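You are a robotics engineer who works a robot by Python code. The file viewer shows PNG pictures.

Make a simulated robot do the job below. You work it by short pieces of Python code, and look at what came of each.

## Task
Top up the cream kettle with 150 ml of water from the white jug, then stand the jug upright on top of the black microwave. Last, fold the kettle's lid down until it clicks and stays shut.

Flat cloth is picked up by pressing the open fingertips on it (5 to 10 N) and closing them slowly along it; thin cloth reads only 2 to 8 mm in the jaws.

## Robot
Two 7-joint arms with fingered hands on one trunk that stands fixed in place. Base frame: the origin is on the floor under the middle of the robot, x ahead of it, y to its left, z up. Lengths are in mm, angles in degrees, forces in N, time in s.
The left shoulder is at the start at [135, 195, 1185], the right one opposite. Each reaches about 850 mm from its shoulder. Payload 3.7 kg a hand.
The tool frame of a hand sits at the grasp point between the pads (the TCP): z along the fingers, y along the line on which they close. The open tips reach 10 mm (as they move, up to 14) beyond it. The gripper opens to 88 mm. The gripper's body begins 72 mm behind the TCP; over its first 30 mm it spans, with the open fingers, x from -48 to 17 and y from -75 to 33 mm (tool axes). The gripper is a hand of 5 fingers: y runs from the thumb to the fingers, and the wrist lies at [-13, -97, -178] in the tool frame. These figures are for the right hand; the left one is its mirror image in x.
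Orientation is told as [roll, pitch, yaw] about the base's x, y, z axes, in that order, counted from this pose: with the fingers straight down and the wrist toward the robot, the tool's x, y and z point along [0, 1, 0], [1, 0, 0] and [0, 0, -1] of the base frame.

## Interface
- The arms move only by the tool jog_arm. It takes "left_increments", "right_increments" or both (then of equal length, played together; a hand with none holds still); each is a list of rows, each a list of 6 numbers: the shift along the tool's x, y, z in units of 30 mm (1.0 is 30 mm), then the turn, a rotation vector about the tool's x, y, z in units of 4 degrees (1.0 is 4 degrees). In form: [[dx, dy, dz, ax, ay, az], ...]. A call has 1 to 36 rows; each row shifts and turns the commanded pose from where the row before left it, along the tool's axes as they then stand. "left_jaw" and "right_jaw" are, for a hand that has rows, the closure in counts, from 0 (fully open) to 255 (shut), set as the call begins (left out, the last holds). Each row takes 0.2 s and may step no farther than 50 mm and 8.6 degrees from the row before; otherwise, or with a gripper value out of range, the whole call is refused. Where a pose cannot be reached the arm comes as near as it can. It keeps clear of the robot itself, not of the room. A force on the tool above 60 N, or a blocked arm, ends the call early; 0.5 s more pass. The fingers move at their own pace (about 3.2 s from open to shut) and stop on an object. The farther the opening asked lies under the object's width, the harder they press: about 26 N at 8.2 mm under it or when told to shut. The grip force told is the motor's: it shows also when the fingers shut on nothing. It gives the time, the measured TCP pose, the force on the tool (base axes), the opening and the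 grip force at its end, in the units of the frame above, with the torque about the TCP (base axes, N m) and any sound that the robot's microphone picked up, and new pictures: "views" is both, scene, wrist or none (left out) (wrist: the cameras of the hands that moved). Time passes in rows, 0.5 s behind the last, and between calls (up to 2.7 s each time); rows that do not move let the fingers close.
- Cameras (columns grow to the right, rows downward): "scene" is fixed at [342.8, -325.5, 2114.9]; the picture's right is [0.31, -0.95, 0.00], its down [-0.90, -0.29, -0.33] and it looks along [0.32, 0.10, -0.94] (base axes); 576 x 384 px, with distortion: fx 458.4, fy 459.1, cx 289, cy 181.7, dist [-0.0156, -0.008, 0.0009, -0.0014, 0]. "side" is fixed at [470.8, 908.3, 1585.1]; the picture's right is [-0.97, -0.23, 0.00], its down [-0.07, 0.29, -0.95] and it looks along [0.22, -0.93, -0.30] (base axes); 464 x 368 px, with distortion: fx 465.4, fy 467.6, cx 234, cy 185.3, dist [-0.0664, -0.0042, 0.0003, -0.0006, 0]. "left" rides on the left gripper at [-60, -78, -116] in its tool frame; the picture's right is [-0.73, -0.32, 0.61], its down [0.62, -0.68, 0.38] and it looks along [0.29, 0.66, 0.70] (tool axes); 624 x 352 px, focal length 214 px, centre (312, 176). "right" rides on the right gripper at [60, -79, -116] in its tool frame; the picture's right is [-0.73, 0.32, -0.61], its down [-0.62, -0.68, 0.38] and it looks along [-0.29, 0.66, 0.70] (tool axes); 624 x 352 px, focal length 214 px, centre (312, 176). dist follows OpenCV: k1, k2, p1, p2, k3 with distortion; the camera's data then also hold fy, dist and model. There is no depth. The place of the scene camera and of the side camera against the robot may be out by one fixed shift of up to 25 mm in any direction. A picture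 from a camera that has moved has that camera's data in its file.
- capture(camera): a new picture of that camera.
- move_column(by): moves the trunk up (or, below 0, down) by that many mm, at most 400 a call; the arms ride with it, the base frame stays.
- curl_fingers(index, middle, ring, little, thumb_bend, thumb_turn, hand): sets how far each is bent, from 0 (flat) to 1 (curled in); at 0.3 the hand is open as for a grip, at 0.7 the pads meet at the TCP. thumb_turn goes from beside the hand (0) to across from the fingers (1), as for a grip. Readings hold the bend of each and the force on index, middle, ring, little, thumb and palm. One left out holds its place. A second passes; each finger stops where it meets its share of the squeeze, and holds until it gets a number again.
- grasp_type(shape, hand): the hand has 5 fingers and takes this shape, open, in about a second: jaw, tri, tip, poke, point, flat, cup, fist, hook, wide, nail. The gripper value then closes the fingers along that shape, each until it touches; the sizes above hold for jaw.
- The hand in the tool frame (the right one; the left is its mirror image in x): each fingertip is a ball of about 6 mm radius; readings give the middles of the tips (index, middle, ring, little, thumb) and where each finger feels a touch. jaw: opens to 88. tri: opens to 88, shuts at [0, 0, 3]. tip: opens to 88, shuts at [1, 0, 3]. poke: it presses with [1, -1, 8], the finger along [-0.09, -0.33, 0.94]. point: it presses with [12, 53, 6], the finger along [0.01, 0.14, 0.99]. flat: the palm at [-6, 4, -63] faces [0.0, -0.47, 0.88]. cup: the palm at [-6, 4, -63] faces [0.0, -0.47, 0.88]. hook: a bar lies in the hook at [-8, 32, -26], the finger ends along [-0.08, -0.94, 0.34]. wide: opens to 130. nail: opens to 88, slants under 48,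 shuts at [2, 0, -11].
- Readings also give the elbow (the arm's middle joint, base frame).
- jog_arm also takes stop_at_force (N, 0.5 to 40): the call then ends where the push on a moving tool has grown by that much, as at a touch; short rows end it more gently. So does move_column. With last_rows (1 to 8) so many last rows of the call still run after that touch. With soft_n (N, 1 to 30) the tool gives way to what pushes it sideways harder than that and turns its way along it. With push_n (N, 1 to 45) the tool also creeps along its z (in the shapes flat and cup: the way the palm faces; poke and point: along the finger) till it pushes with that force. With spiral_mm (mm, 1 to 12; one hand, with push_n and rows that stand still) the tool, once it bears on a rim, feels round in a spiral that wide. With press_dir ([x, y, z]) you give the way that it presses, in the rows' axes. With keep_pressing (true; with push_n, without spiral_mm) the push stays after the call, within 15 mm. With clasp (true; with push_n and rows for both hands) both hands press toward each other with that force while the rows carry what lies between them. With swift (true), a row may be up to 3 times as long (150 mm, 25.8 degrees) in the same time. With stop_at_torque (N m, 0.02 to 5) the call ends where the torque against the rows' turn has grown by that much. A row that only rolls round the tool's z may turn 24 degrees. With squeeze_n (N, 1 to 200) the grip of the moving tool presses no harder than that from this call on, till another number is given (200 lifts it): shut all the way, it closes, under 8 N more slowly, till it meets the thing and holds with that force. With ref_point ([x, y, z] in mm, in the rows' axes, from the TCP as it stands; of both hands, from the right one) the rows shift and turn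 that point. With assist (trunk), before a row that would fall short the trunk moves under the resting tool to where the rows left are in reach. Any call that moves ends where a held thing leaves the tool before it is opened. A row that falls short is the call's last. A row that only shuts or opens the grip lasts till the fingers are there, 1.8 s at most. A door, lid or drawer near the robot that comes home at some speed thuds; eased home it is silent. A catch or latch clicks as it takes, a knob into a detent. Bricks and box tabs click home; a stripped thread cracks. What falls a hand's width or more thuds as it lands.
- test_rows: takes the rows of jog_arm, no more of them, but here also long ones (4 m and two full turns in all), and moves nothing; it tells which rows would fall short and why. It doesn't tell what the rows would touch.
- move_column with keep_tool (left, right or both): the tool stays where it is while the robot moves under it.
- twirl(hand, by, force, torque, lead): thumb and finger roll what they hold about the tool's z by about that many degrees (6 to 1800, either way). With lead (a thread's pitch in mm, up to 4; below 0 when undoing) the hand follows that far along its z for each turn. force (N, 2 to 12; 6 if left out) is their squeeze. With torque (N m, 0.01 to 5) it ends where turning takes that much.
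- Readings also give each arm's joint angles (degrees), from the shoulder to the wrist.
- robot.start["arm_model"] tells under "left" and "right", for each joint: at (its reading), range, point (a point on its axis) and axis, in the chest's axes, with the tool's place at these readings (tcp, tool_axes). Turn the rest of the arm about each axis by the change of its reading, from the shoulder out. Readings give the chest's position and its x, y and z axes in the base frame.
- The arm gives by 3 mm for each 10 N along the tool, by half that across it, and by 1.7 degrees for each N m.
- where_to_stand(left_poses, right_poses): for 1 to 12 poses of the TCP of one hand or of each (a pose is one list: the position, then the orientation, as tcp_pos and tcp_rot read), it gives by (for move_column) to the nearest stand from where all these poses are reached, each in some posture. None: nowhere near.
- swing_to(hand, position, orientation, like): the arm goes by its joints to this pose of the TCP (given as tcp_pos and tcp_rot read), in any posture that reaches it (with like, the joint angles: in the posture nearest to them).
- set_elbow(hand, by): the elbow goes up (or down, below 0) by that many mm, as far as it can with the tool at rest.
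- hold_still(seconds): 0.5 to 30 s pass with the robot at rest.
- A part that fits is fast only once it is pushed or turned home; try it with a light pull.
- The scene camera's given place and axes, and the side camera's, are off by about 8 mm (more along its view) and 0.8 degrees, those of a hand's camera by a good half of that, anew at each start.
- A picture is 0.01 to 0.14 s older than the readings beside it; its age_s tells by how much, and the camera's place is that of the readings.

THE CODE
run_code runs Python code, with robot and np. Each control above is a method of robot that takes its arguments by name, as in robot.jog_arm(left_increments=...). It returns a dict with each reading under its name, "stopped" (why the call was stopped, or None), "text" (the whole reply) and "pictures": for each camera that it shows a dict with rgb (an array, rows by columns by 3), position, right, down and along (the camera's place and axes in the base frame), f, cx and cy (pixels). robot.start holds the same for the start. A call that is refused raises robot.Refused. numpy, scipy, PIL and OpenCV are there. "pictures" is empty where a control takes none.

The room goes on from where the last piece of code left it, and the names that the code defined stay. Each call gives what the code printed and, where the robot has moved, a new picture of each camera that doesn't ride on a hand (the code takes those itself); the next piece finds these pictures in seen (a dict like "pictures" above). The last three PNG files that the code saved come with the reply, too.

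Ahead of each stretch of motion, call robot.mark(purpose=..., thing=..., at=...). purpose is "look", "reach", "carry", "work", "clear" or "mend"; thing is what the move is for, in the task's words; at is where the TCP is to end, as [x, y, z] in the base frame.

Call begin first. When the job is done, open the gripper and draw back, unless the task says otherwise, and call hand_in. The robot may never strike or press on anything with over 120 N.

Request:
begin()

```text
The code runs in /workdir/runs/start0.
time_s: 0.0
left_tcp_pos: [483.6, 140.2, 1394.8]
left_tcp_rot: [0.1, 0.0, 0.0]
left_force: [0.2, -0.1, -0.4]
left_wrist_torque: [0.04, -0.02, -0.05]
left_gripper_width: 87.6
left_grip_force: 0.1
left_shape: jaw
left_bend: [0.3, 0.3, 0.3, 0.3, 0.3, 0.97]
left_finger forces: [0.1, 0.1, 0.0, 0.0, 0.0, 0.0]
left_fingertips: [[-5.2, 49.6, 2.0], [9.2, 50.1, 3.3], [22.5, 50.3, -0.3], [35.3, 47.9, -16.5], [0.1, -49.7, 0.4]]
left_joint angles: [146.2, 38.7, -65.8, 98.3, 96.3, -115.2, 61.5]
left_elbow: [338.7, 380.4, 1371.8]
right_tcp_pos: [465.8, -298.3, 1483.3]
right_tcp_rot: [-0.1, 0.1, 0.0]
right_force: [-0.3, 1.0, 0.5]
right_wrist_torque: [0.01, -0.01, -0.04]
right_gripper_width: 87.7
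right_grip_force: 0.0
right_shape: jaw
right_bend: [0.3, 0.3, 0.3, 0.3, 0.3, 0.97]
right_finger forces: [0.1, 0.1, 0.1, 0.1, 0.0, 0.1]
right_fingertips: [[5.6, 48.5, 1.9], [-9.0, 49.5, 2.4], [-22.4, 50.3, -0.4], [-35.9, 47.6, -16.0], [0.5, -50.4, 0.4]]
right_joint angles: [168.2, 48.0, -86.5, 75.1, -78.8, 115.2, -149.8]
right_elbow: [246.8, -421.7, 1398.6]
trunk travel left (down, up): [-205.0, 210.0]
chest position: [114.8, -0.2, 1190.3]
chest axes: [[0.9584, 0.0, -0.2854], [0.0, 1.0, 0.0], [0.2854, 0.0, 0.9584]]
at 0 s; pictures: scene, side
```

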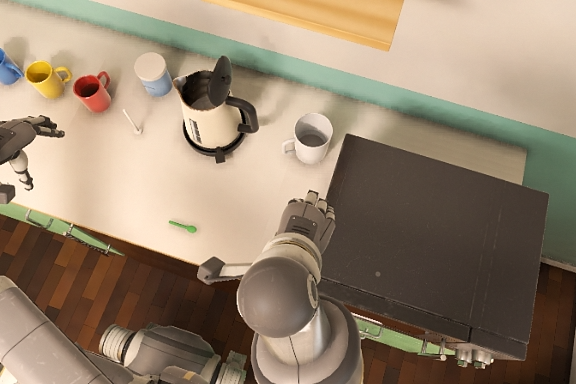

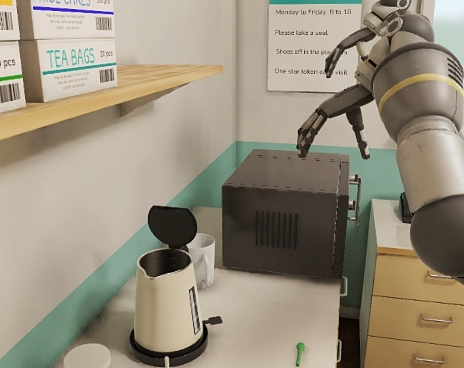

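```python
import numpy as np, cv2, json
from PIL import Image
st=robot.start
print(st.keys())
print(st['arm_model'])
for k,v in st['pictures'].items():
    print(k,{a:b for a,b in v.items() if a!='rgb'})
P={}
for c in ['scene','side','left','right']:
    r=robot.capture(camera=c)
    P[c]=r['pictures'][c]
    print(c,{a:b for a,b in P[c].items() if a!='rgb'})
def save(p,name,box=None,s=2):
    im=p['rgb'] if isinstance(p,dict) else p
    im=np.asarray(im).astype(np.uint8)
    if box: im=im[box[1]:box[3],box[0]:box[2]]
    Image.fromarray(cv2.resize(im,None,fx=s,fy=s,interpolation=cv2.INTER_CUBIC)).save(name)
save(P['left'],'l.png');save(P['right'],'r.png');save(P['scene'],'s.png',s=2.5)
```

```text
dict_keys(['stopped', 'text', 'time_s', 'left_tcp_pos', 'left_tcp_rot', 'left_force', 'left_wrist_torque', 'left_gripper_width', 'left_grip_force', 'left_shape', 'left_bend', 'left_finger forces', 'left_fingertips', 'left_joint angles', 'left_elbow', 'right_tcp_pos', 'right_tcp_rot', 'right_force', 'right_wrist_torque', 'right_gripper_width', 'right_grip_force', 'right_shape', 'right_bend', 'right_finger forces', 'right_fingertips', 'right_joint angles', 'right_elbow', 'trunk travel left (down, up)', 'chest position', 'chest axes', 'pictures', 'arm_model'])
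{'left': {'at': [146.17, 38.73, -65.8, 98.34, 96.27, -115.17, 61.48], 'range': [[-66.0, 170.0], [-23.0, 147.0], [-147.0, 147.0], [2.0, 144.0], [-164.0, 164.0], [-115.0, 115.0], [-172.0, 172.0]], 'point': [[20.0, 125.0, 0.0], [20.0, 195.0, 0.0], [63.3, 257.5, 64.7], [163.8, 381.9, 236.7], [168.2, 319.2, 318.1], [150.3, 153.2, 443.6], [194.6, 153.2, 410.9]], 'axis': [[0.0, -1.0, 0.0], [-0.8307, 0.0, 0.5567], [-0.4342, -0.6257, -0.648], [0.9005, -0.3198, -0.2947], [0.0856, 0.7948, -0.6008], [-0.5221, -0.4778, -0.7064], [-0.8044, 0.0007, 0.5941]], 'slides': [False, False, False, False, False, False, False], 'tcp': [293.8, 140.5, 300.8], 'tool_axes': [[0.0003, 1.0, -0.0007], [0.9586, -0.0001, 0.2849], [0.2849, -0.0008, -0.9586]]}, 'right': {'at': [168.24, 48.03, -86.46, 75.12, -78.83, 115.16, -149.82], 'range': [[-66.0, 170.0], [-23.0, 147.0], [-147.0, 147.0], [2.0, 144.0], [-164.0, 164.0], [-115.0, 115.0], [-172.0, 172.0]], 'point': [[20.0, -125.0, 0.0], [20.0, -195.0, 0.0], [33.6, -269.2, 65.4], [68.1, -422.4, 240.0], [83.4, -404.5, 340.1], [109.0, -309.6, 524.4], [153.3, -309.6, 491.8]], 'axis': [[0.0, -1.0, 0.0], [0.979, 0.0, -0.2038], [0.1363, -0.7435, 0.6547], [-0.9865, -0.0413, 0.1585], [0.1228, 0.4541, 0.8824], [-0.2975, 0.8651, -0.4038], [0.8047, -0.0004, -0.5936]], 'slides': [False, False, False, False, False, False, False], 'tcp': [252.7, -297.1, 381.7], 'tool_axes': [[0.0011, 1.0, 0.0008], [0.9584, -0.0013, 0.2855], [0.2855, 0.0005, -0.9584]]}}
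scene {'position': array([ 342.8, -325.5, 2114.9]), 'right': array([ 0.3066, -0.9518,  0.    ]), 'down': array([-0.8979, -0.2892, -0.3318]), 'along': array([ 0.3158,  0.1017, -0.9433]), 'f': 458.4, 'cx': 289.0, 'cy': 181.7, 'fy': 459.1, 'dist': array([-0.0156, -0.008 ,  0.0009, -0.0014,  0.    ]), 'model': 'radial', 'age_s': 0.022}
right {'position': array([ 388.1, -237.7, 1599.3]), 'right': array([ 0.322 , -0.727 ,  0.6065]), 'down': array([-0.6814, -0.6227, -0.3846]), 'along': array([ 0.6573, -0.2894, -0.6959]), 'f': 213.8, 'cx': 312.0, 'cy': 176.0, 'age_s': 0.042}
left {'position': array([ 404.3,   80.9, 1511.6]), 'right': array([-0.324 , -0.726 , -0.6066]), 'down': array([-0.6813,  0.6239, -0.3829]), 'along': array([ 0.6564,  0.2892, -0.6967]), 'f': 213.8, 'cx': 312.0, 'cy': 176.0, 'age_s': 0.04}
side {'position': array([ 470.8,  908.3, 1585.1]), 'right': array([-0.9726, -0.2326,  0.    ]), 'down': array([-0.07  ,  0.2926, -0.9537]), 'along': array([ 0.2218, -0.9275, -0.3009]), 'f': 465.4, 'cx': 234.0, 'cy': 185.3, 'fy': 467.6, 'dist': array([-0.0664, -0.0042,  0.0003, -0.0006,  0.    ]), 'model': 'radial', 'age_s': 0.021}
scene {'position': array([ 342.8, -325.5, 2114.9]), 'right': array([ 0.3066, -0.9518,  0.    ]), 'down': array([-0.8979, -0.2892, -0.3318]), 'along': array([ 0.3158,  0.1017, -0.9433]), 'f': 458.4, 'cx': 289.0, 'cy': 181.7, 'fy': 459.1, 'dist': array([-0.0156, -0.008 ,  0.0009, -0.0014,  0.    ]), 'model': 'radial', 'age_s': 0.022}
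side {'position': array([ 470.8,  908.3, 1585.1]), 'right': array([-0.9726, -0.2326,  0.    ]), 'down': array([-0.07  ,  0.2926, -0.9537]), 'along': array([ 0.2218, -0.9275, -0.3009]), 'f': 465.4, 'cx': 234.0, 'cy': 185.3, 'fy': 467.6, 'dist': array([-0.0664, -0.0042,  0.0003, -0.0006,  0.    ]), 'model': 'radial', 'age_s': 0.021}
left {'position': array([ 404.3,   80.9, 1511.6]), 'right': array([-0.324 , -0.726 , -0.6066]), 'down': array([-0.6813,  0.6239, -0.3829]), 'along': array([ 0.6564,  0.2892, -0.6967]), 'f': 213.8, 'cx': 312.0, 'cy': 176.0, 'age_s': 0.04}
right {'position': array([ 388.1, -237.7, 1599.3]), 'right': array([ 0.322 , -0.727 ,  0.6065]), 'down': array([-0.6814, -0.6227, -0.3846]), 'along': array([ 0.6573, -0.2894, -0.6959]), 'f': 213.8, 'cx': 312.0, 'cy': 176.0, 'age_s': 0.042}
at 0 s; pictures: l.png, r.png, s.png
```

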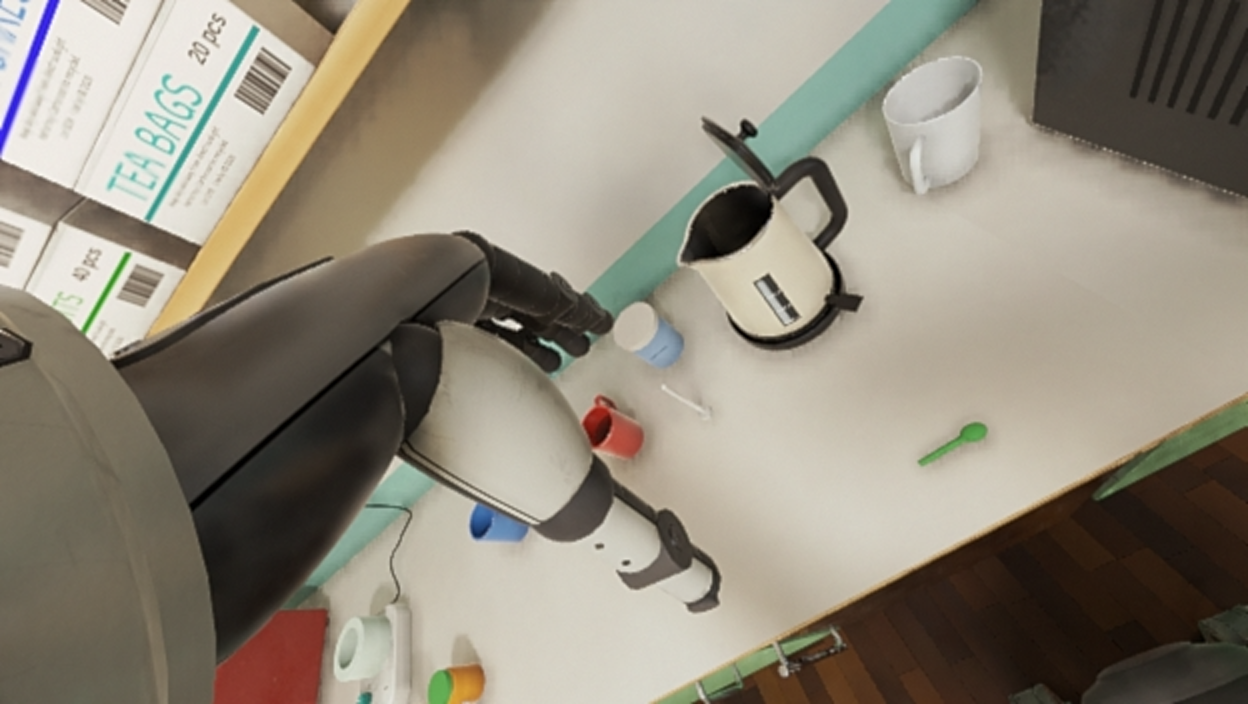

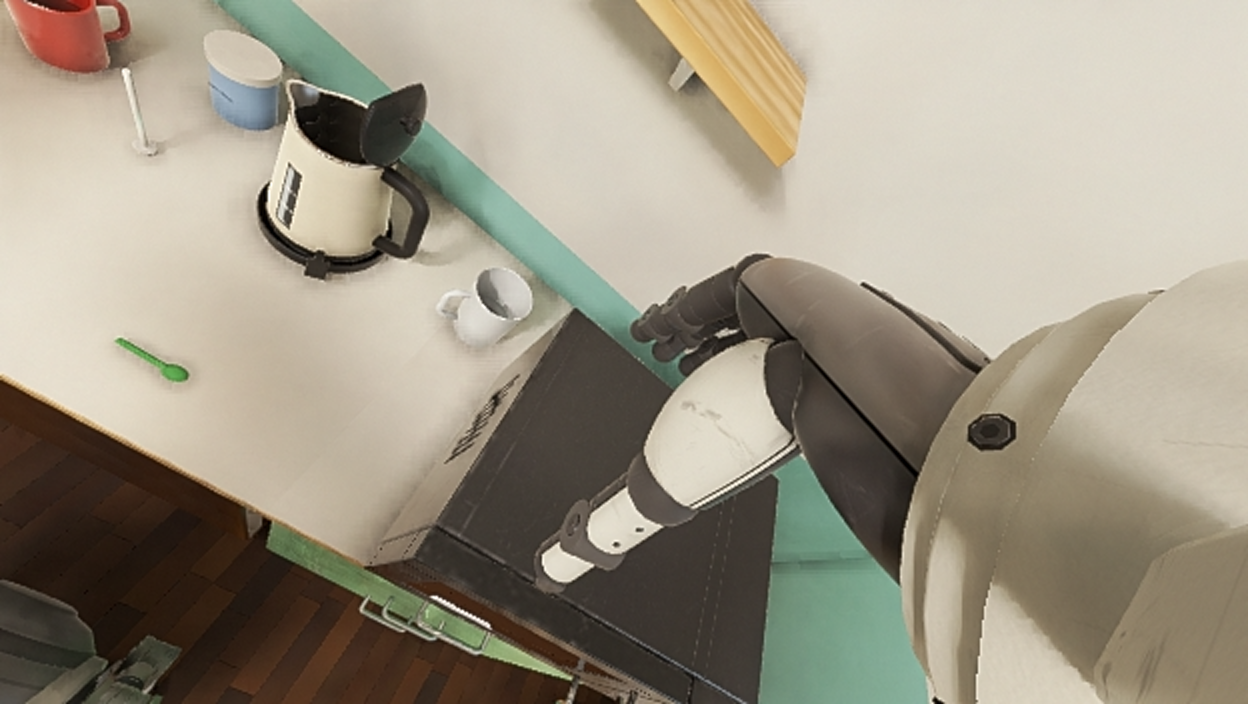

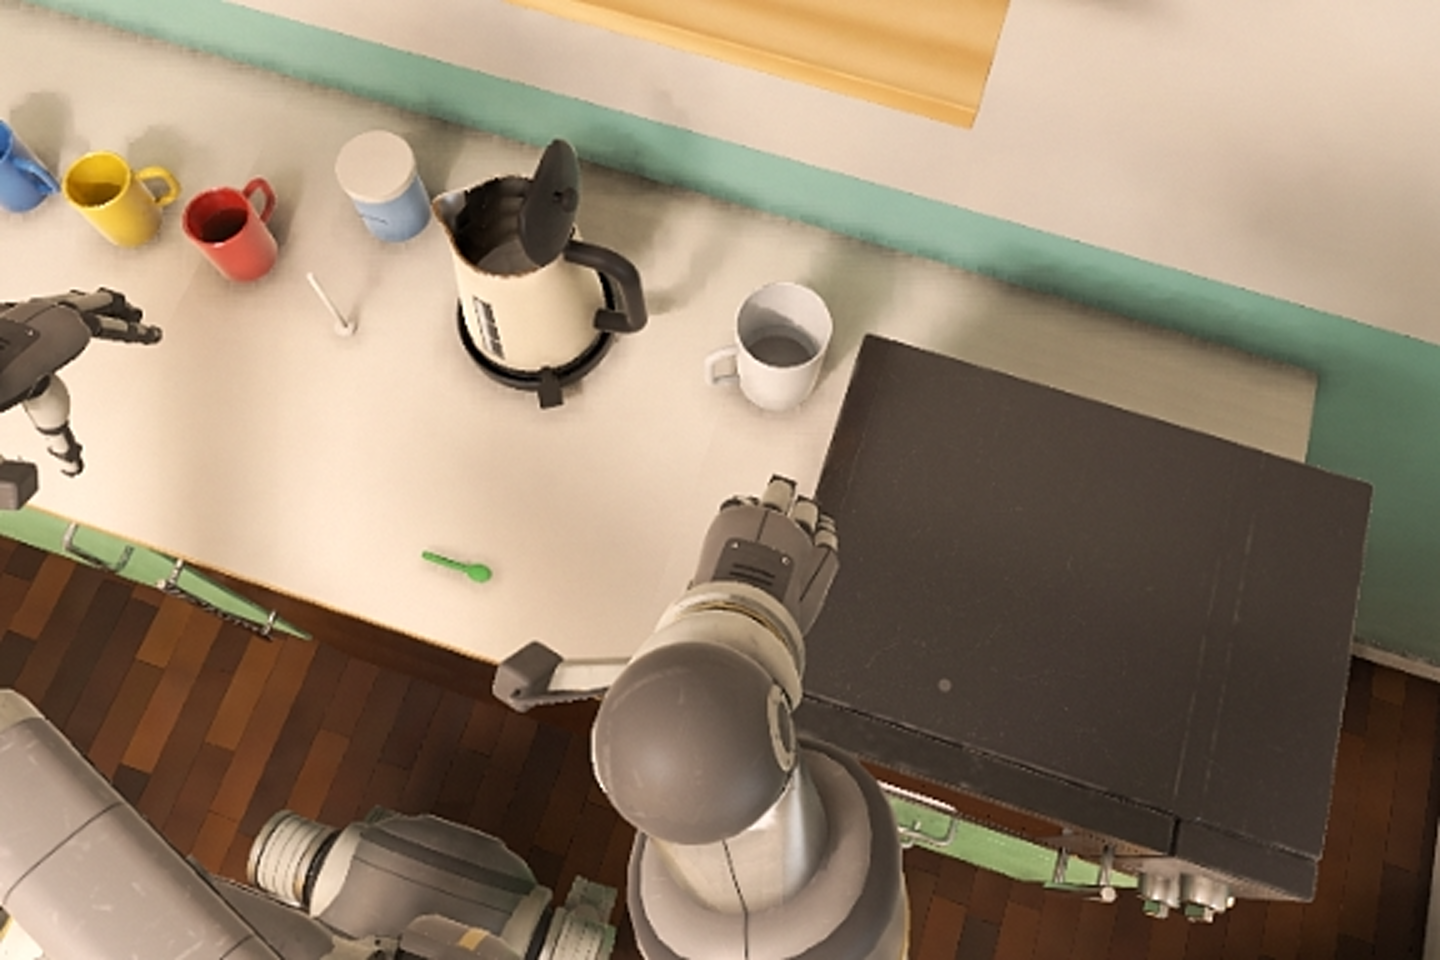

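```python
def cap(c,n=4):
    ps=[robot.capture(camera=c)['pictures'][c] for _ in range(n)]
    p=dict(ps[-1]); p['rgb']=np.mean([q['rgb'].astype(float) for q in ps],0).round().astype(np.uint8)
    return p
for c in P: P[c]=cap(c,6)
P0=dict(P)
def zoom(p,box,s=8,grid=10,pts=None,lines=None,gamma=1.0):
    im=p['rgb'][box[1]:box[3],box[0]:box[2]]
    im=(255*(im/255.)**gamma).astype(np.uint8)
    im=cv2.resize(im,None,fx=s,fy=s,interpolation=cv2.INTER_CUBIC).copy()
    f=lambda u,v:(int(round((u-box[0]+.5)*s-.5)),int(round((v-box[1]+.5)*s-.5)))
    if grid:
        for u in range((box[0]//grid+1)*grid,box[2],grid):
            x=f(u,0)[0]; cv2.line(im,(x,0),(x,8),(255,0,0),1); cv2.putText(im,str(u),(x-12,20),0,0.4,(255,0,0),1)
            for v in range((box[1]//grid+1)*grid,box[3],grid):
                cv2.circle(im,f(u,v),1,(255,0,0),-1)
        for v in range((box[1]//grid+1)*grid,box[3],grid):
            y=f(0,v)[1]; cv2.line(im,(0,y),(8,y),(255,0,0),1); cv2.putText(im,str(v),(10,y+4),0,0.4,(255,0,0),1)
    if pts is not None:
        for q in pts: cv2.circle(im,f(*q),2,(0,255,0),-1)
    if lines is not None:
        for L in lines:
            L=np.clip(np.asarray(L),-2000,2000)
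            cv2.polylines(im,[np.array([f(*q) for q in L],np.int32)],False,(0,255,0),1,cv2.LINE_AA)
    return im
def tile(ims,name,cols=2):
    h=max(i.shape[0] for i in ims);w=max(i.shape[1] for i in ims)
    rows=(len(ims)+cols-1)//cols
    o=np.zeros((rows*h,cols*w,3),np.uint8)
    for k,i in enumerate(ims): o[(k//cols)*h:(k//cols)*h+i.shape[0],(k%cols)*w:(k%cols)*w+i.shape[1]]=i
    Image.fromarray(o).save(name)
tile([zoom(P['scene'],(275,103,345,173),10),zoom(P['side'],(165,225,235,295),10),zoom(P['left'],(430,27,500,97),10),zoom(P['right'],(208,118,278,188),10)],'a.png')
tile([zoom(P['scene'],(160,48,280,168),6),zoom(P['side'],(110,198,254,368),4),zoom(P['left'],(325,55,445,175),6),zoom(P['right'],(110,28,230,148),6)],'b.png')
save(P['side'],'c.png',s=3)
```

```text
at 0 s; pictures: a.png, b.png, c.png
```

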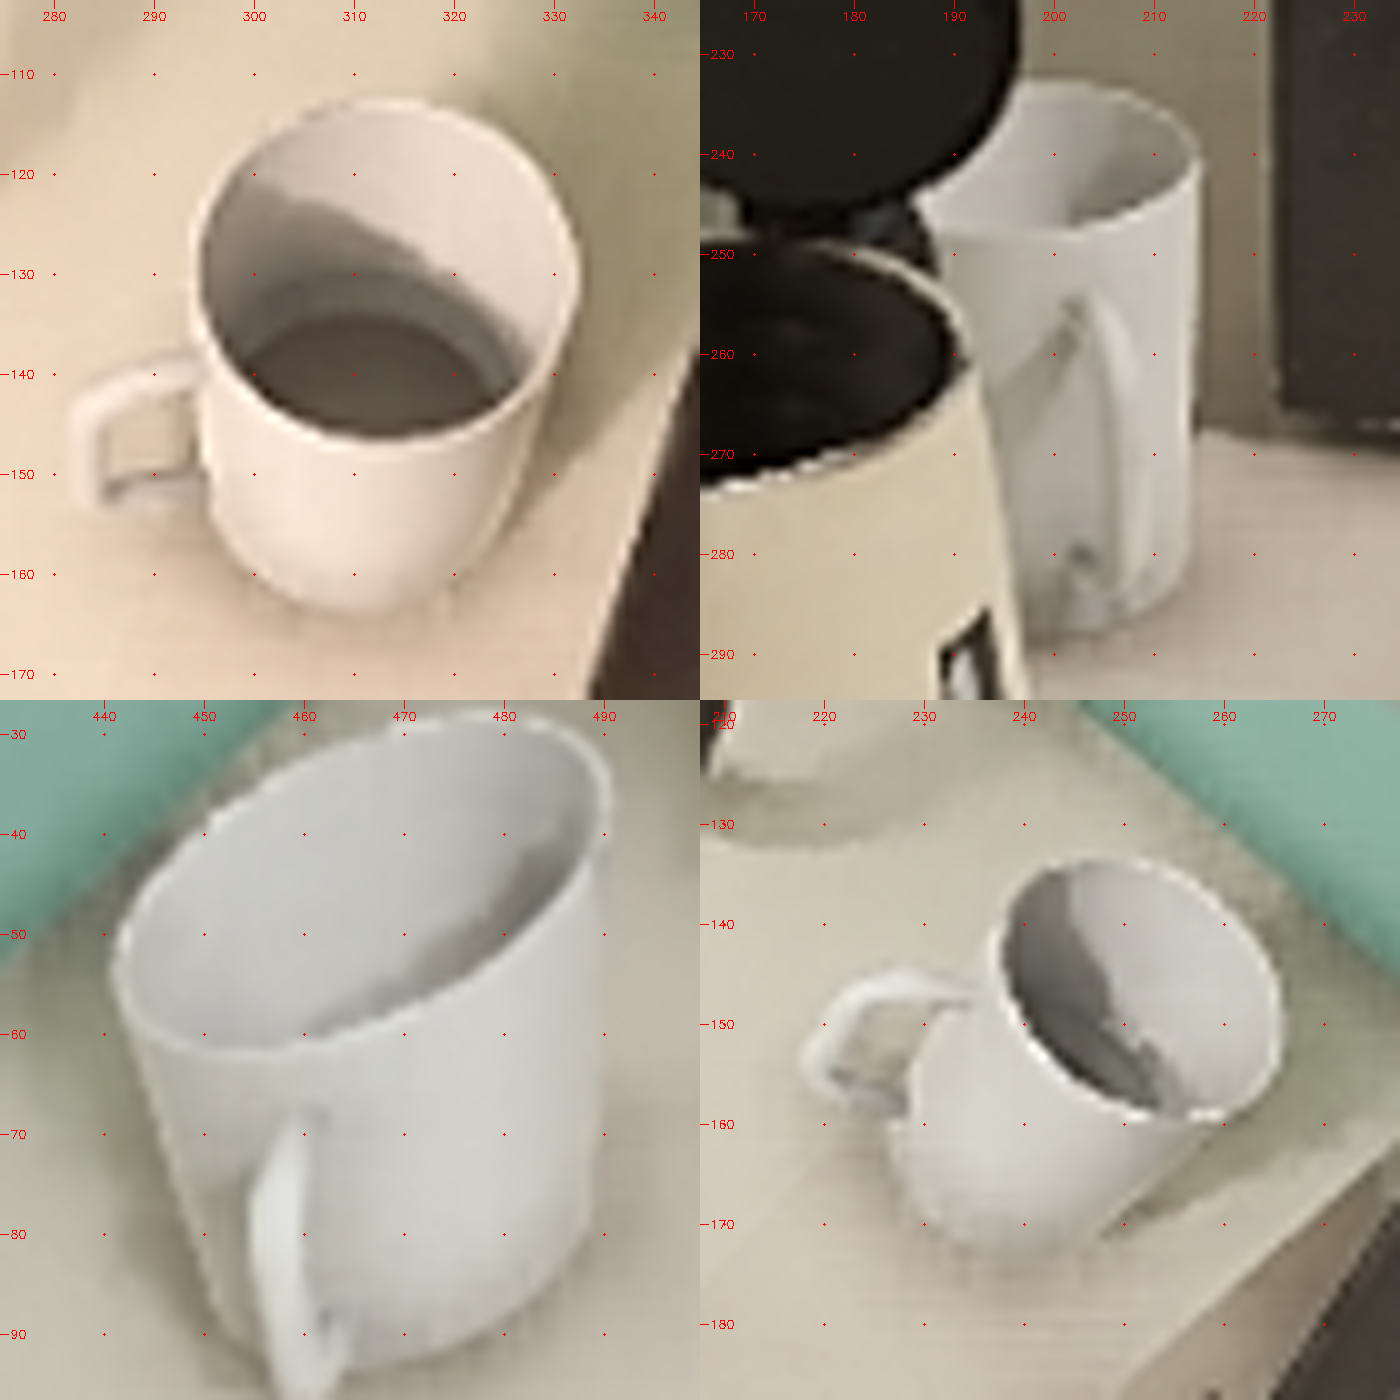

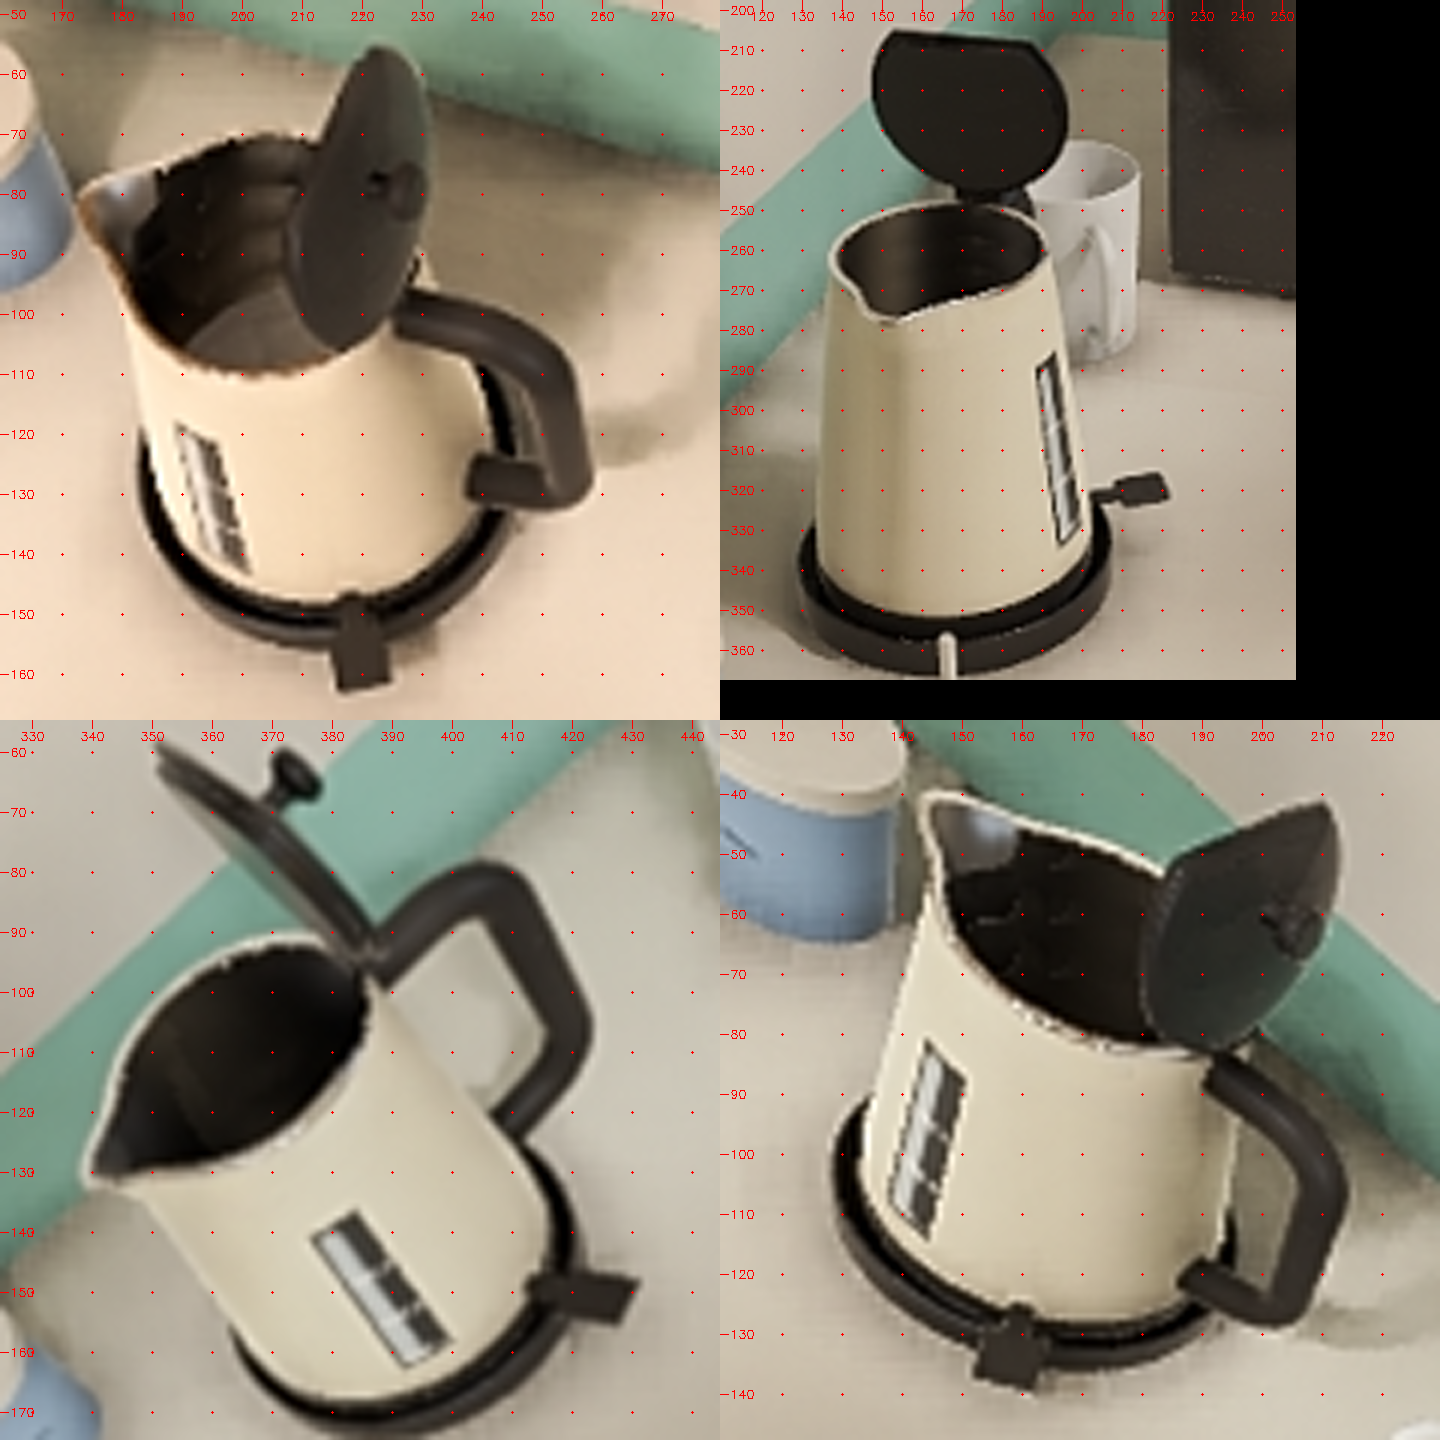

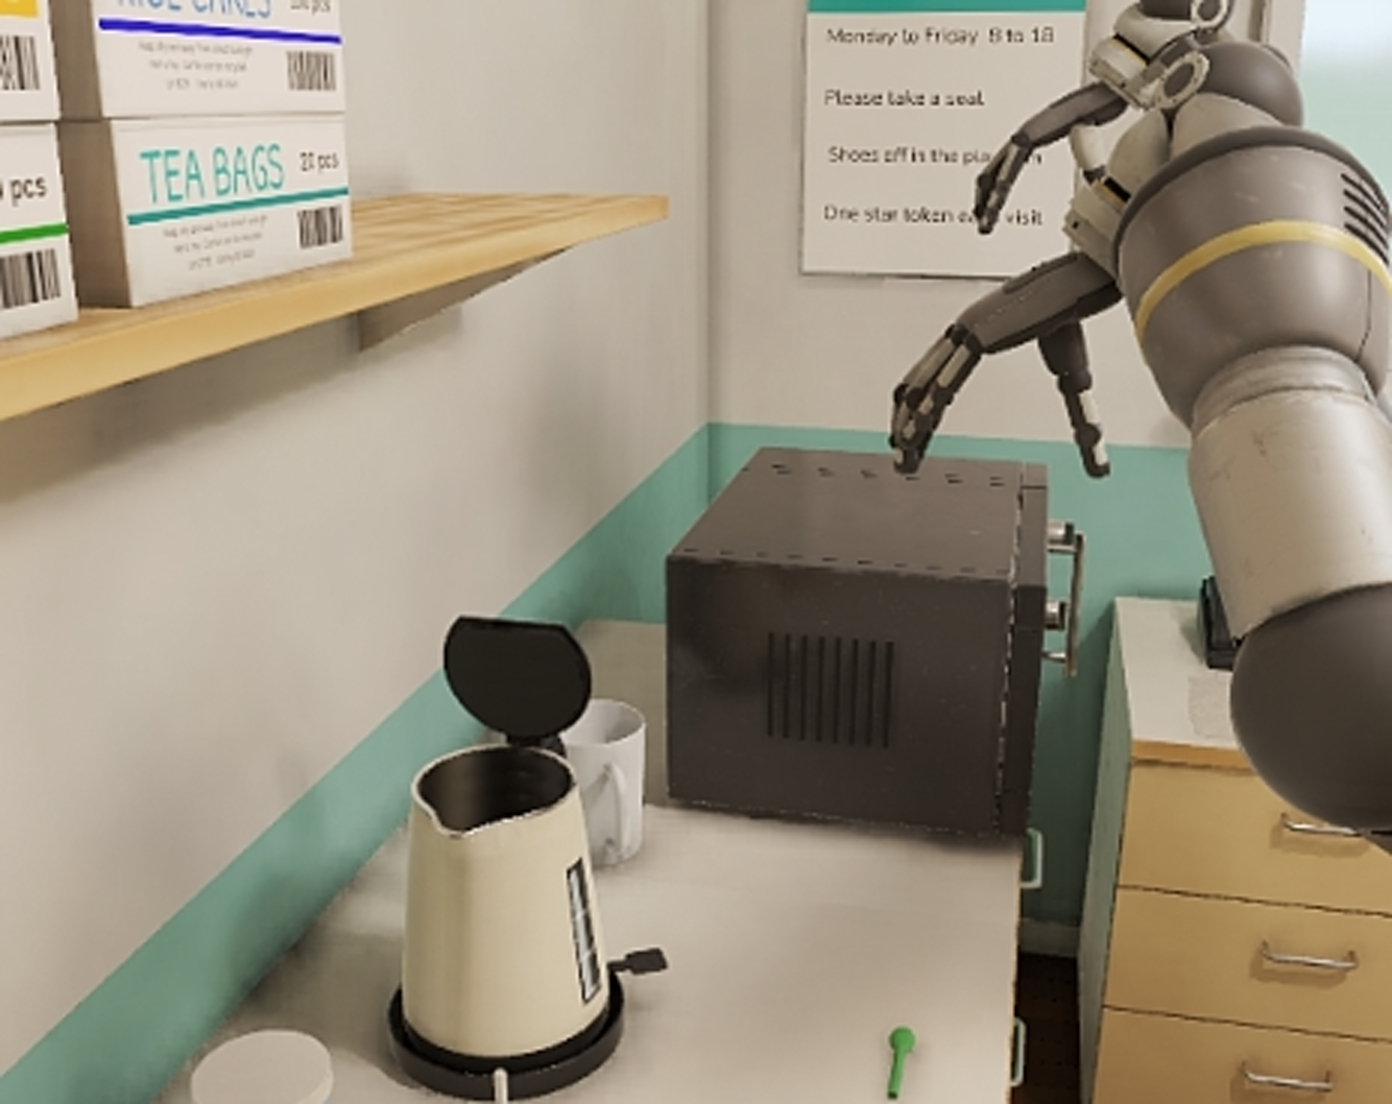

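```python
from scipy.spatial.transform import Rotation as Rot
from scipy.optimize import least_squares
def cam(p,d=None):
    R=np.array([p['right'],p['down'],p['along']],float).T
    U,_,V=np.linalg.svd(R);R=U@V
    t=np.array(p['position'],float)
    if d is not None:
        t=t+R@d[:3]; R=R@Rot.from_rotvec(np.radians(d[3:6])).as_matrix()
    return dict(R=R,t=t,K=np.array([[p['f'],0,p['cx']],[0,p.get('fy',p['f']),p['cy']],[0,0,1.]]),D=np.array(p.get('dist',np.zeros(5)),float))
def proj(c,X):
    X=np.atleast_2d(np.asarray(X,float)); Y=(X-c['t'])@c['R']
    x=Y[:,0]/Y[:,2];y=Y[:,1]/Y[:,2];r2=x*x+y*y;k1,k2,p1,p2,k3=c['D']
    g=1+k1*r2+k2*r2**2+k3*r2**3
    xd=x*g+2*p1*x*y+p2*(r2+2*x*x);yd=y*g+p1*(r2+2*y*y)+2*p2*x*y
    return np.c_[c['K'][0,0]*xd+c['K'][0,2]-.5,c['K'][1,1]*yd+c['K'][1,2]-.5]
def ray(c,uv):
    q=cv2.undistortPoints(np.array([[uv]],float)+.5,c['K'],c['D'])[0,0]
    d=c['R']@np.array([q[0],q[1],1]);return d/np.linalg.norm(d)
def onz(c,uv,z):
    d=ray(c,uv);return c['t']+d*(z-c['t'][2])/d[2]
def tri(obs):
    A=np.zeros((3,3));b=np.zeros(3)
    for c,uv in obs:
        d=ray(c,uv);M=np.eye(3)-np.outer(d,d);A+=M;b+=M@c['t']
    return np.linalg.solve(A,b)
np.set_printoptions(precision=2,suppress=True,linewidth=150)
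F={'spout':dict(scene=(172.8,80.5),side=(152,278),left=(338.5,131.5),right=(143,39.5)),
'switch':dict(scene=(219.8,156.8),side=(215,319.3),left=(424.5,151),right=(158,133.5)),
'bowl':dict(scene=(191,229),side=(300,346.5),left=(486.5,215.5),right=(87.3,186)),
'hend':dict(scene=(169,221.5),side=(297.3,365),left=(459.5,231.3),right=(58.3,170)),
'mwBL':dict(scene=(346,133.5),side=(222,185),right=(287.7,153.7)),
'mwBR':dict(scene=(548.7,193.5),side=(253,149),right=(389,238.5)),
'mwbot':dict(side=(222.5,265),left=(515.5,60)),
'shelf':dict(scene=(389,50.5),side=(222,65.5),right=(397,76)),
'gTL':dict(scene=(188.7,117.8),side=(188.5,289.5),left=(376.3,140),right=(144,81)),
'gBR':dict(scene=(201.3,143.3),side=(199.5,330),left=(400,158.3),right=(144.3,114.3)),
}
ims=[]
for k,v in F.items():
    for c in ['scene','side','left','right']:
        if c in v:
            u,w=v[c];u=int(u);w=int(w)
            im=zoom(P[c],(u-11,w-11,u+12,w+12),10,5,pts=[v[c]]); cv2.putText(im,k+' '+c,(40,40),0,.5,(0,0,255),1)
            ims.append(im)
tile(ims,'a.png',6)
C={c:cam(P[c]) for c in P}
for k,v in F.items():
    X=tri([(C[c],uv) for c,uv in v.items()]);print(k,X,[(c,proj(C[c],X)[0]-uv) for c,uv in v.items()])
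R0=np.array([[0,1,0],[1,0,0],[0,0,-1.]]).T
def rpy2R(r): return Rot.from_euler('xyz',r,degrees=True).as_matrix()@R0
def R2rpy(R): return Rot.from_matrix(R@R0.T).as_euler('xyz',degrees=True)
tips={h:np.array(st[h+'_tcp_pos'])+np.array(st[h+'_fingertips'])@rpy2R(st[h+'_tcp_rot']).T for h in ['left','right']}
al=np.r_[tips['left'],tips['right']]
tile([zoom(P['scene'],(0,105,90,200),7,pts=proj(C['scene'],al)),zoom(P['side'],(285,50,385,170),6,pts=proj(C['side'],al)),zoom(P['left'],(230,130,380,310),4,pts=proj(C['left'],tips['left'])),zoom(P['right'],(250,120,400,300),4,pts=proj(C['right'],tips['right']))],'b.png')
```

```text
spout [ 831.61  124.45 1119.03] [('scene', array([3.8 , 4.75])), ('side', array([-0.99,  0.11])), ('left', array([-1.31,  1.12])), ('right', array([-0.49, -4.78]))]
switch [735.56 -11.09 949.23] [('scene', array([3.39, 3.63])), ('side', array([ 0.15, -0.03])), ('left', array([-2.7 , -0.36])), ('right', array([-1.9 , -2.43]))]
bowl [532.21  -3.3  914.54] [('scene', array([4.43, 2.82])), ('side', array([-0.36, -0.82])), ('left', array([-3.34, -0.02])), ('right', array([-4.85, -2.34]))]
hend [532.2   60.65 912.4 ] [('scene', array([4.47, 3.35])), ('side', array([-0.75, -0.65])), ('left', array([-2.73,  0.13])), ('right', array([-4.87, -3.19]))]
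mwBL [ 796.72 -317.8  1181.8 ] [('scene', array([1.42, 2.84])), ('side', array([0.38, 0.86])), ('right', array([ 0.52, -3.16]))]
mwBR [ 796.14 -762.85 1185.54] [('scene', array([-1.4 ,  0.82])), ('side', array([-0.21,  0.74])), ('right', array([ 1.67, -0.16]))]
mwbot [ 798.97 -326.26  925.58] [('side', array([0.49, 0.45])), ('left', array([-0.47, -0.63]))]
shelf [ 800.8  -344.62 1505.99] [('scene', array([0.48, 0.78])), ('side', array([0.61, 3.09])), ('right', array([ 4.2 , -4.59]))]
gTL [ 771.18   67.26 1067.83] [('scene', array([4.23, 3.92])), ('side', array([0.33, 0.42])), ('left', array([-2.07,  0.83])), ('right', array([-1.12, -4.31]))]
gBR [756.05  48.49 956.85] [('scene', array([3.84, 3.34])), ('side', array([-0.14, -0.24])), ('left', array([-1.98,  0.51])), ('right', array([-1.84, -2.94]))]
at 0 s; pictures: a.png, b.png
```

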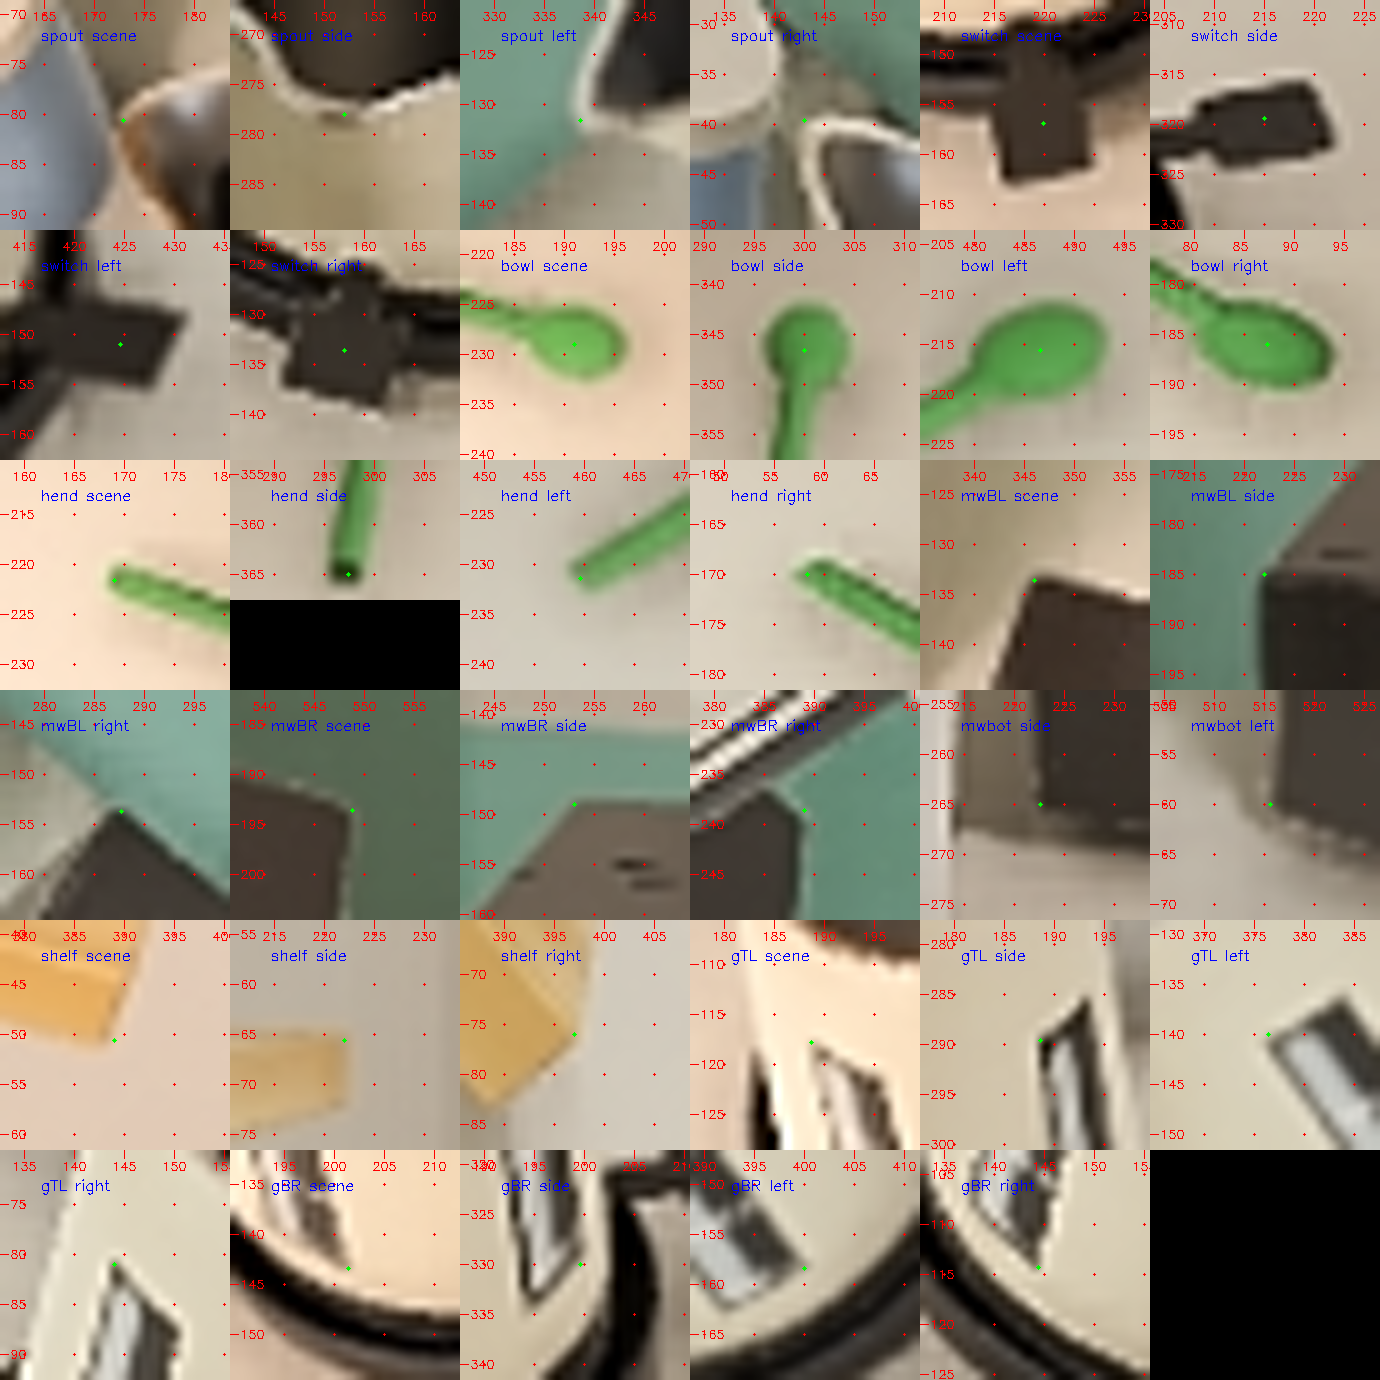

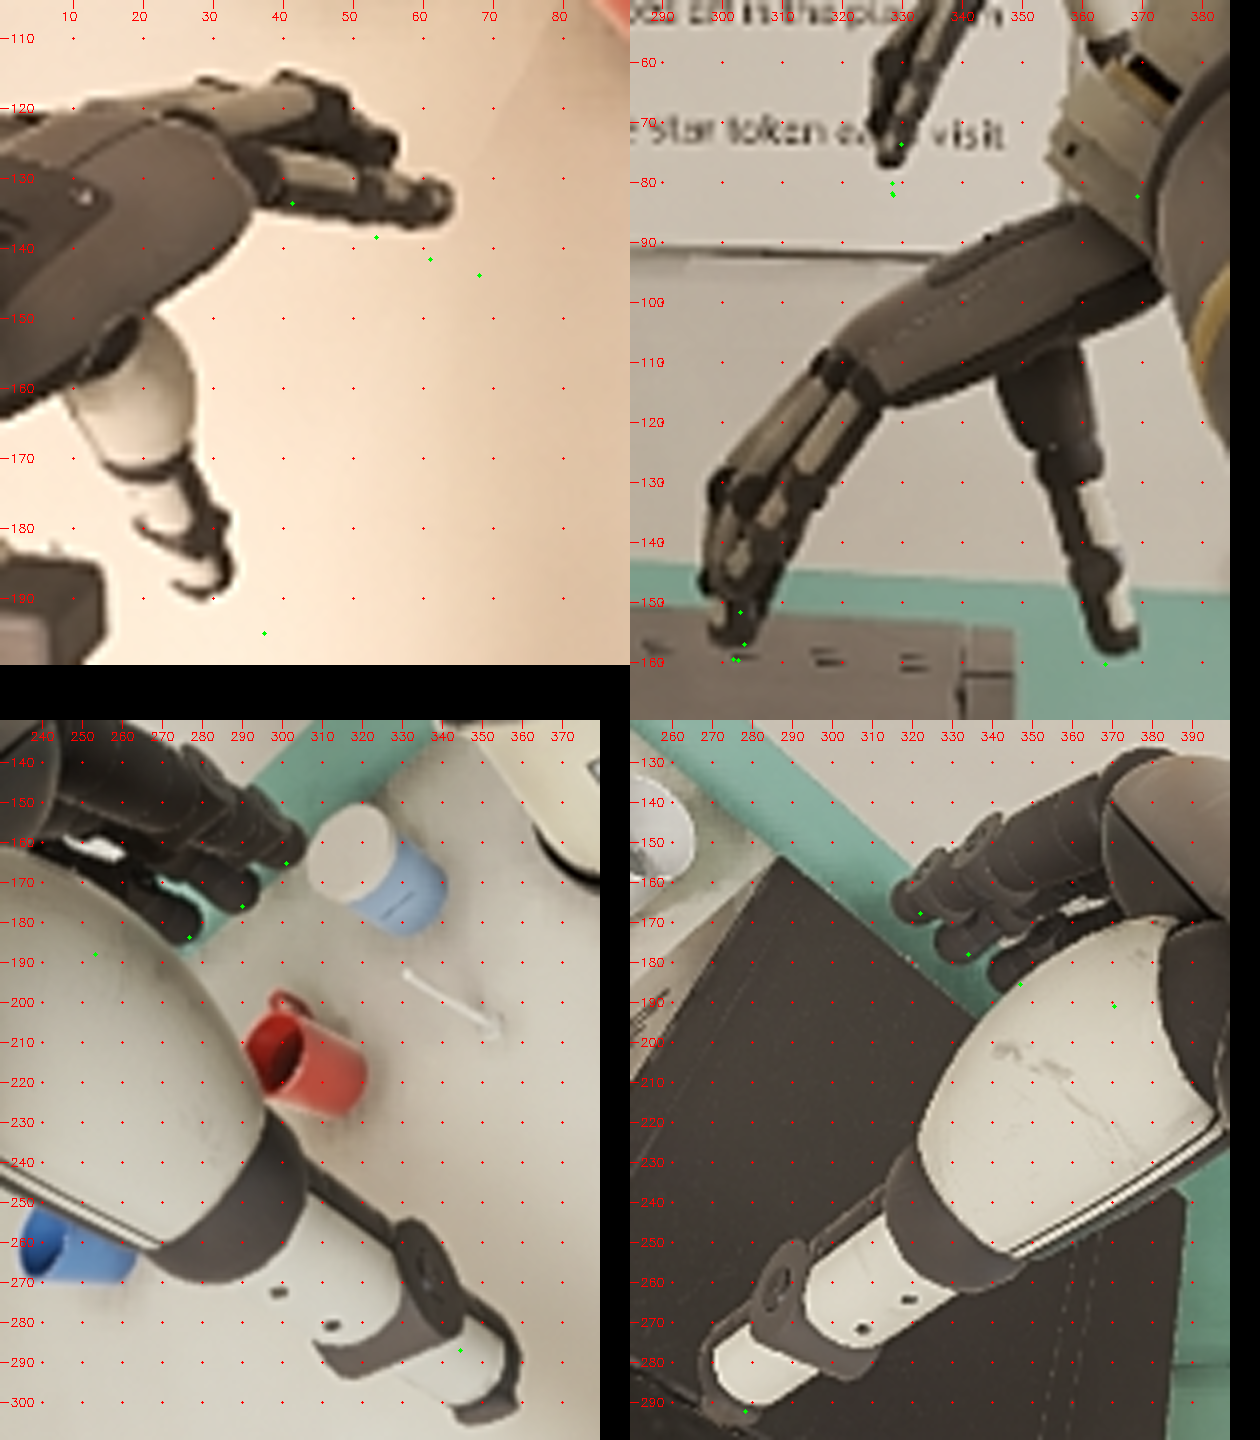

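```python
F['mwBR'].pop('right'); F['mwBR']['right']=(388.6,238.3)
F['shelf']=dict(scene=(389,49),side=(222,65.3),right=(397,76))
F['shelfb']=dict(side=(222,72),right=(390.3,83))
F.pop('shelf')
known=[('scene',tips['left'][0],(60.8,133.3),1.2),('scene',tips['left'][1],(53,126),1.5),('scene',tips['left'][4],(29,186.5),1.2),
('side',tips['left'][4],(365.3,155),1.2),('side',tips['left'][1],(301.5,154),1.2),('side',tips['right'][1],(328,75),1.),
('left',tips['left'][0],(300.5,160.5),2),('left',tips['left'][1],(288.5,172.5),2),('left',tips['left'][2],(274.5,179.5),2),
('right',tips['right'][0],(320,165),2),('right',tips['right'][1],(331,175.3),2),('right',tips['right'][2],(344,182),2)]
names=list(F);cn=['scene','side','left','right']
X0=np.array([tri([(C[c],uv) for c,uv in F[k].items()]) for k in names])
jrim=dict(scene=[(294,129),(296,121),(301,115.8),(312,112.5),(322,114.7),(330,122),(332.5,130),(330,139),(322,145.6),(313,147.3),(303,144.8),(296,137.5)],
 side=[(201,232.5),(209,234.3),(214.6,240),(210,245.5),(200,248.3),(190,247.5)],
 left=[(440.7,53),(444,45),(452,37.8),(462,31.8),(477,27.4),(486,29.5),(490.7,36.5),(487.5,45.5),(478,54),(466,60),(453,62.7),(444,60)],
 right=[(236.4,142),(240,135.6),(249,133.2),(258,136.3),(264.3,143),(266,150),(263,157.3),(255,160),(246,157.3),(239,150.5)])
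krim=dict(scene=[(180.5,96),(186,105.3),(195,109.8),(204,110.3),(212,108),(210,70.8),(202,69.7),(194,71)],
 side=[(136.5,262),(141,254),(153,248.8),(168,247),(182,249.8),(191.3,259),(186,268),(175,272.5)],
 left=[(343,112),(349,101.5),(358,94.5),(372,90),(381,91.5),(387,100),(385,110),(376,121.3),(364,128.5)],
 right=[(148,62),(155,72),(166,80),(178,83.3),(180,50),(170,45.8)])
def circres(c,uvs,ce,r):
    out=[]
    a=np.linspace(0,2*np.pi,361)
    for uv in uvs:
        q=onz(c,uv,ce[2]);d=q-ce;d/=np.linalg.norm(d)
        t=np.array([-d[1],d[0],0]);p=proj(c,[ce+r*d,ce+r*d+t*.1]);tt=p[1]-p[0];tt/=np.linalg.norm(tt)
        e=np.array(uv)-p[0];out.append(e[0]*tt[1]-e[1]*tt[0])
    return np.array(out)
def res(x):
    d=x[:24].reshape(4,6);X=x[24:24+3*len(names)].reshape(-1,3);j=x[-8:-4];kk=x[-4:]
    Cc={c:cam(P0[c],d[i]) for i,c in enumerate(cn)}
    r=[]
    for i,k in enumerate(names):
        for c,uv in F[k].items(): r+=list((proj(Cc[c],X[i])[0]-uv)/.5)
    for c,Xk,uv,s in known: r+=list((proj(Cc[c],Xk)[0]-uv)/s)
    for i,c in enumerate(cn):
        r+=list(d[i,:3]/(15 if i<2 else 3))+list(d[i,3:]/(.6 if i<2 else .35))
    for c in cn:
        r+=list(circres(Cc[c],jrim[c],j[:3],j[3])/.7)+list(circres(Cc[c],krim[c],kk[:3],kk[3])/.8)
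    g=dict(zip(names,X))
    r+=[(g['mwBL'][2]-g['mwBR'][2])/1,(g['mwBL'][0]-g['mwbot'][0])/1.5,(g['mwBL'][1]-g['mwbot'][1])/1.5]
    return np.array(r)
x0=np.r_[np.zeros(24),X0.ravel(),830,-210,1020,45,820,50,1120,50]
s=least_squares(res,x0,loss='soft_l1')
D=dict(zip(cn,s.x[:24].reshape(4,6)));print(D)
C={c:cam(P0[c],D[c]) for c in cn};C0=dict(C)
sd=np.sqrt(np.diag(np.linalg.inv(s.jac.T@s.jac)))
for k,X in zip(names,s.x[24:-8].reshape(-1,3)):print(k,X)
print(s.x[-8:],sd[-8:],s.cost,np.abs(s.fun).max())
```

```text
{'scene': array([ 3.81, 14.3 ,  8.46,  0.02,  0.36, -0.38]), 'side': array([ 3.02,  1.03,  8.48, -0.54, -0.09, -0.07]), 'left': array([ 0.39,  3.08,  5.48, -0.24,  0.15,  0.05]), 'right': array([ 1.81,  1.55, -8.36, -0.28, -0.14,  0.29])}
spout [ 828.76  123.65 1110.43]
switch [734.51 -12.98 936.5 ]
bowl [529.39  -5.41 900.77]
hend [528.99  59.38 900.41]
mwBL [ 798.33 -325.33 1166.32]
mwBR [ 800.15 -782.55 1166.08]
mwbot [ 798.72 -325.15  913.02]
gTL [ 769.22   66.36 1058.08]
gBR [754.39  47.26 945.18]
shelfb [ 804.26 -353.29 1482.4 ]
[ 850.13 -239.59 1027.41   50.47  832.58   41.81 1109.46   60.11] [3.69 2.42 4.22 0.5  3.26 1.96 3.45 0.77] 32.64099952144395 3.5062441429386126
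at 0 s; pictures: none, as the robot has not moved
```

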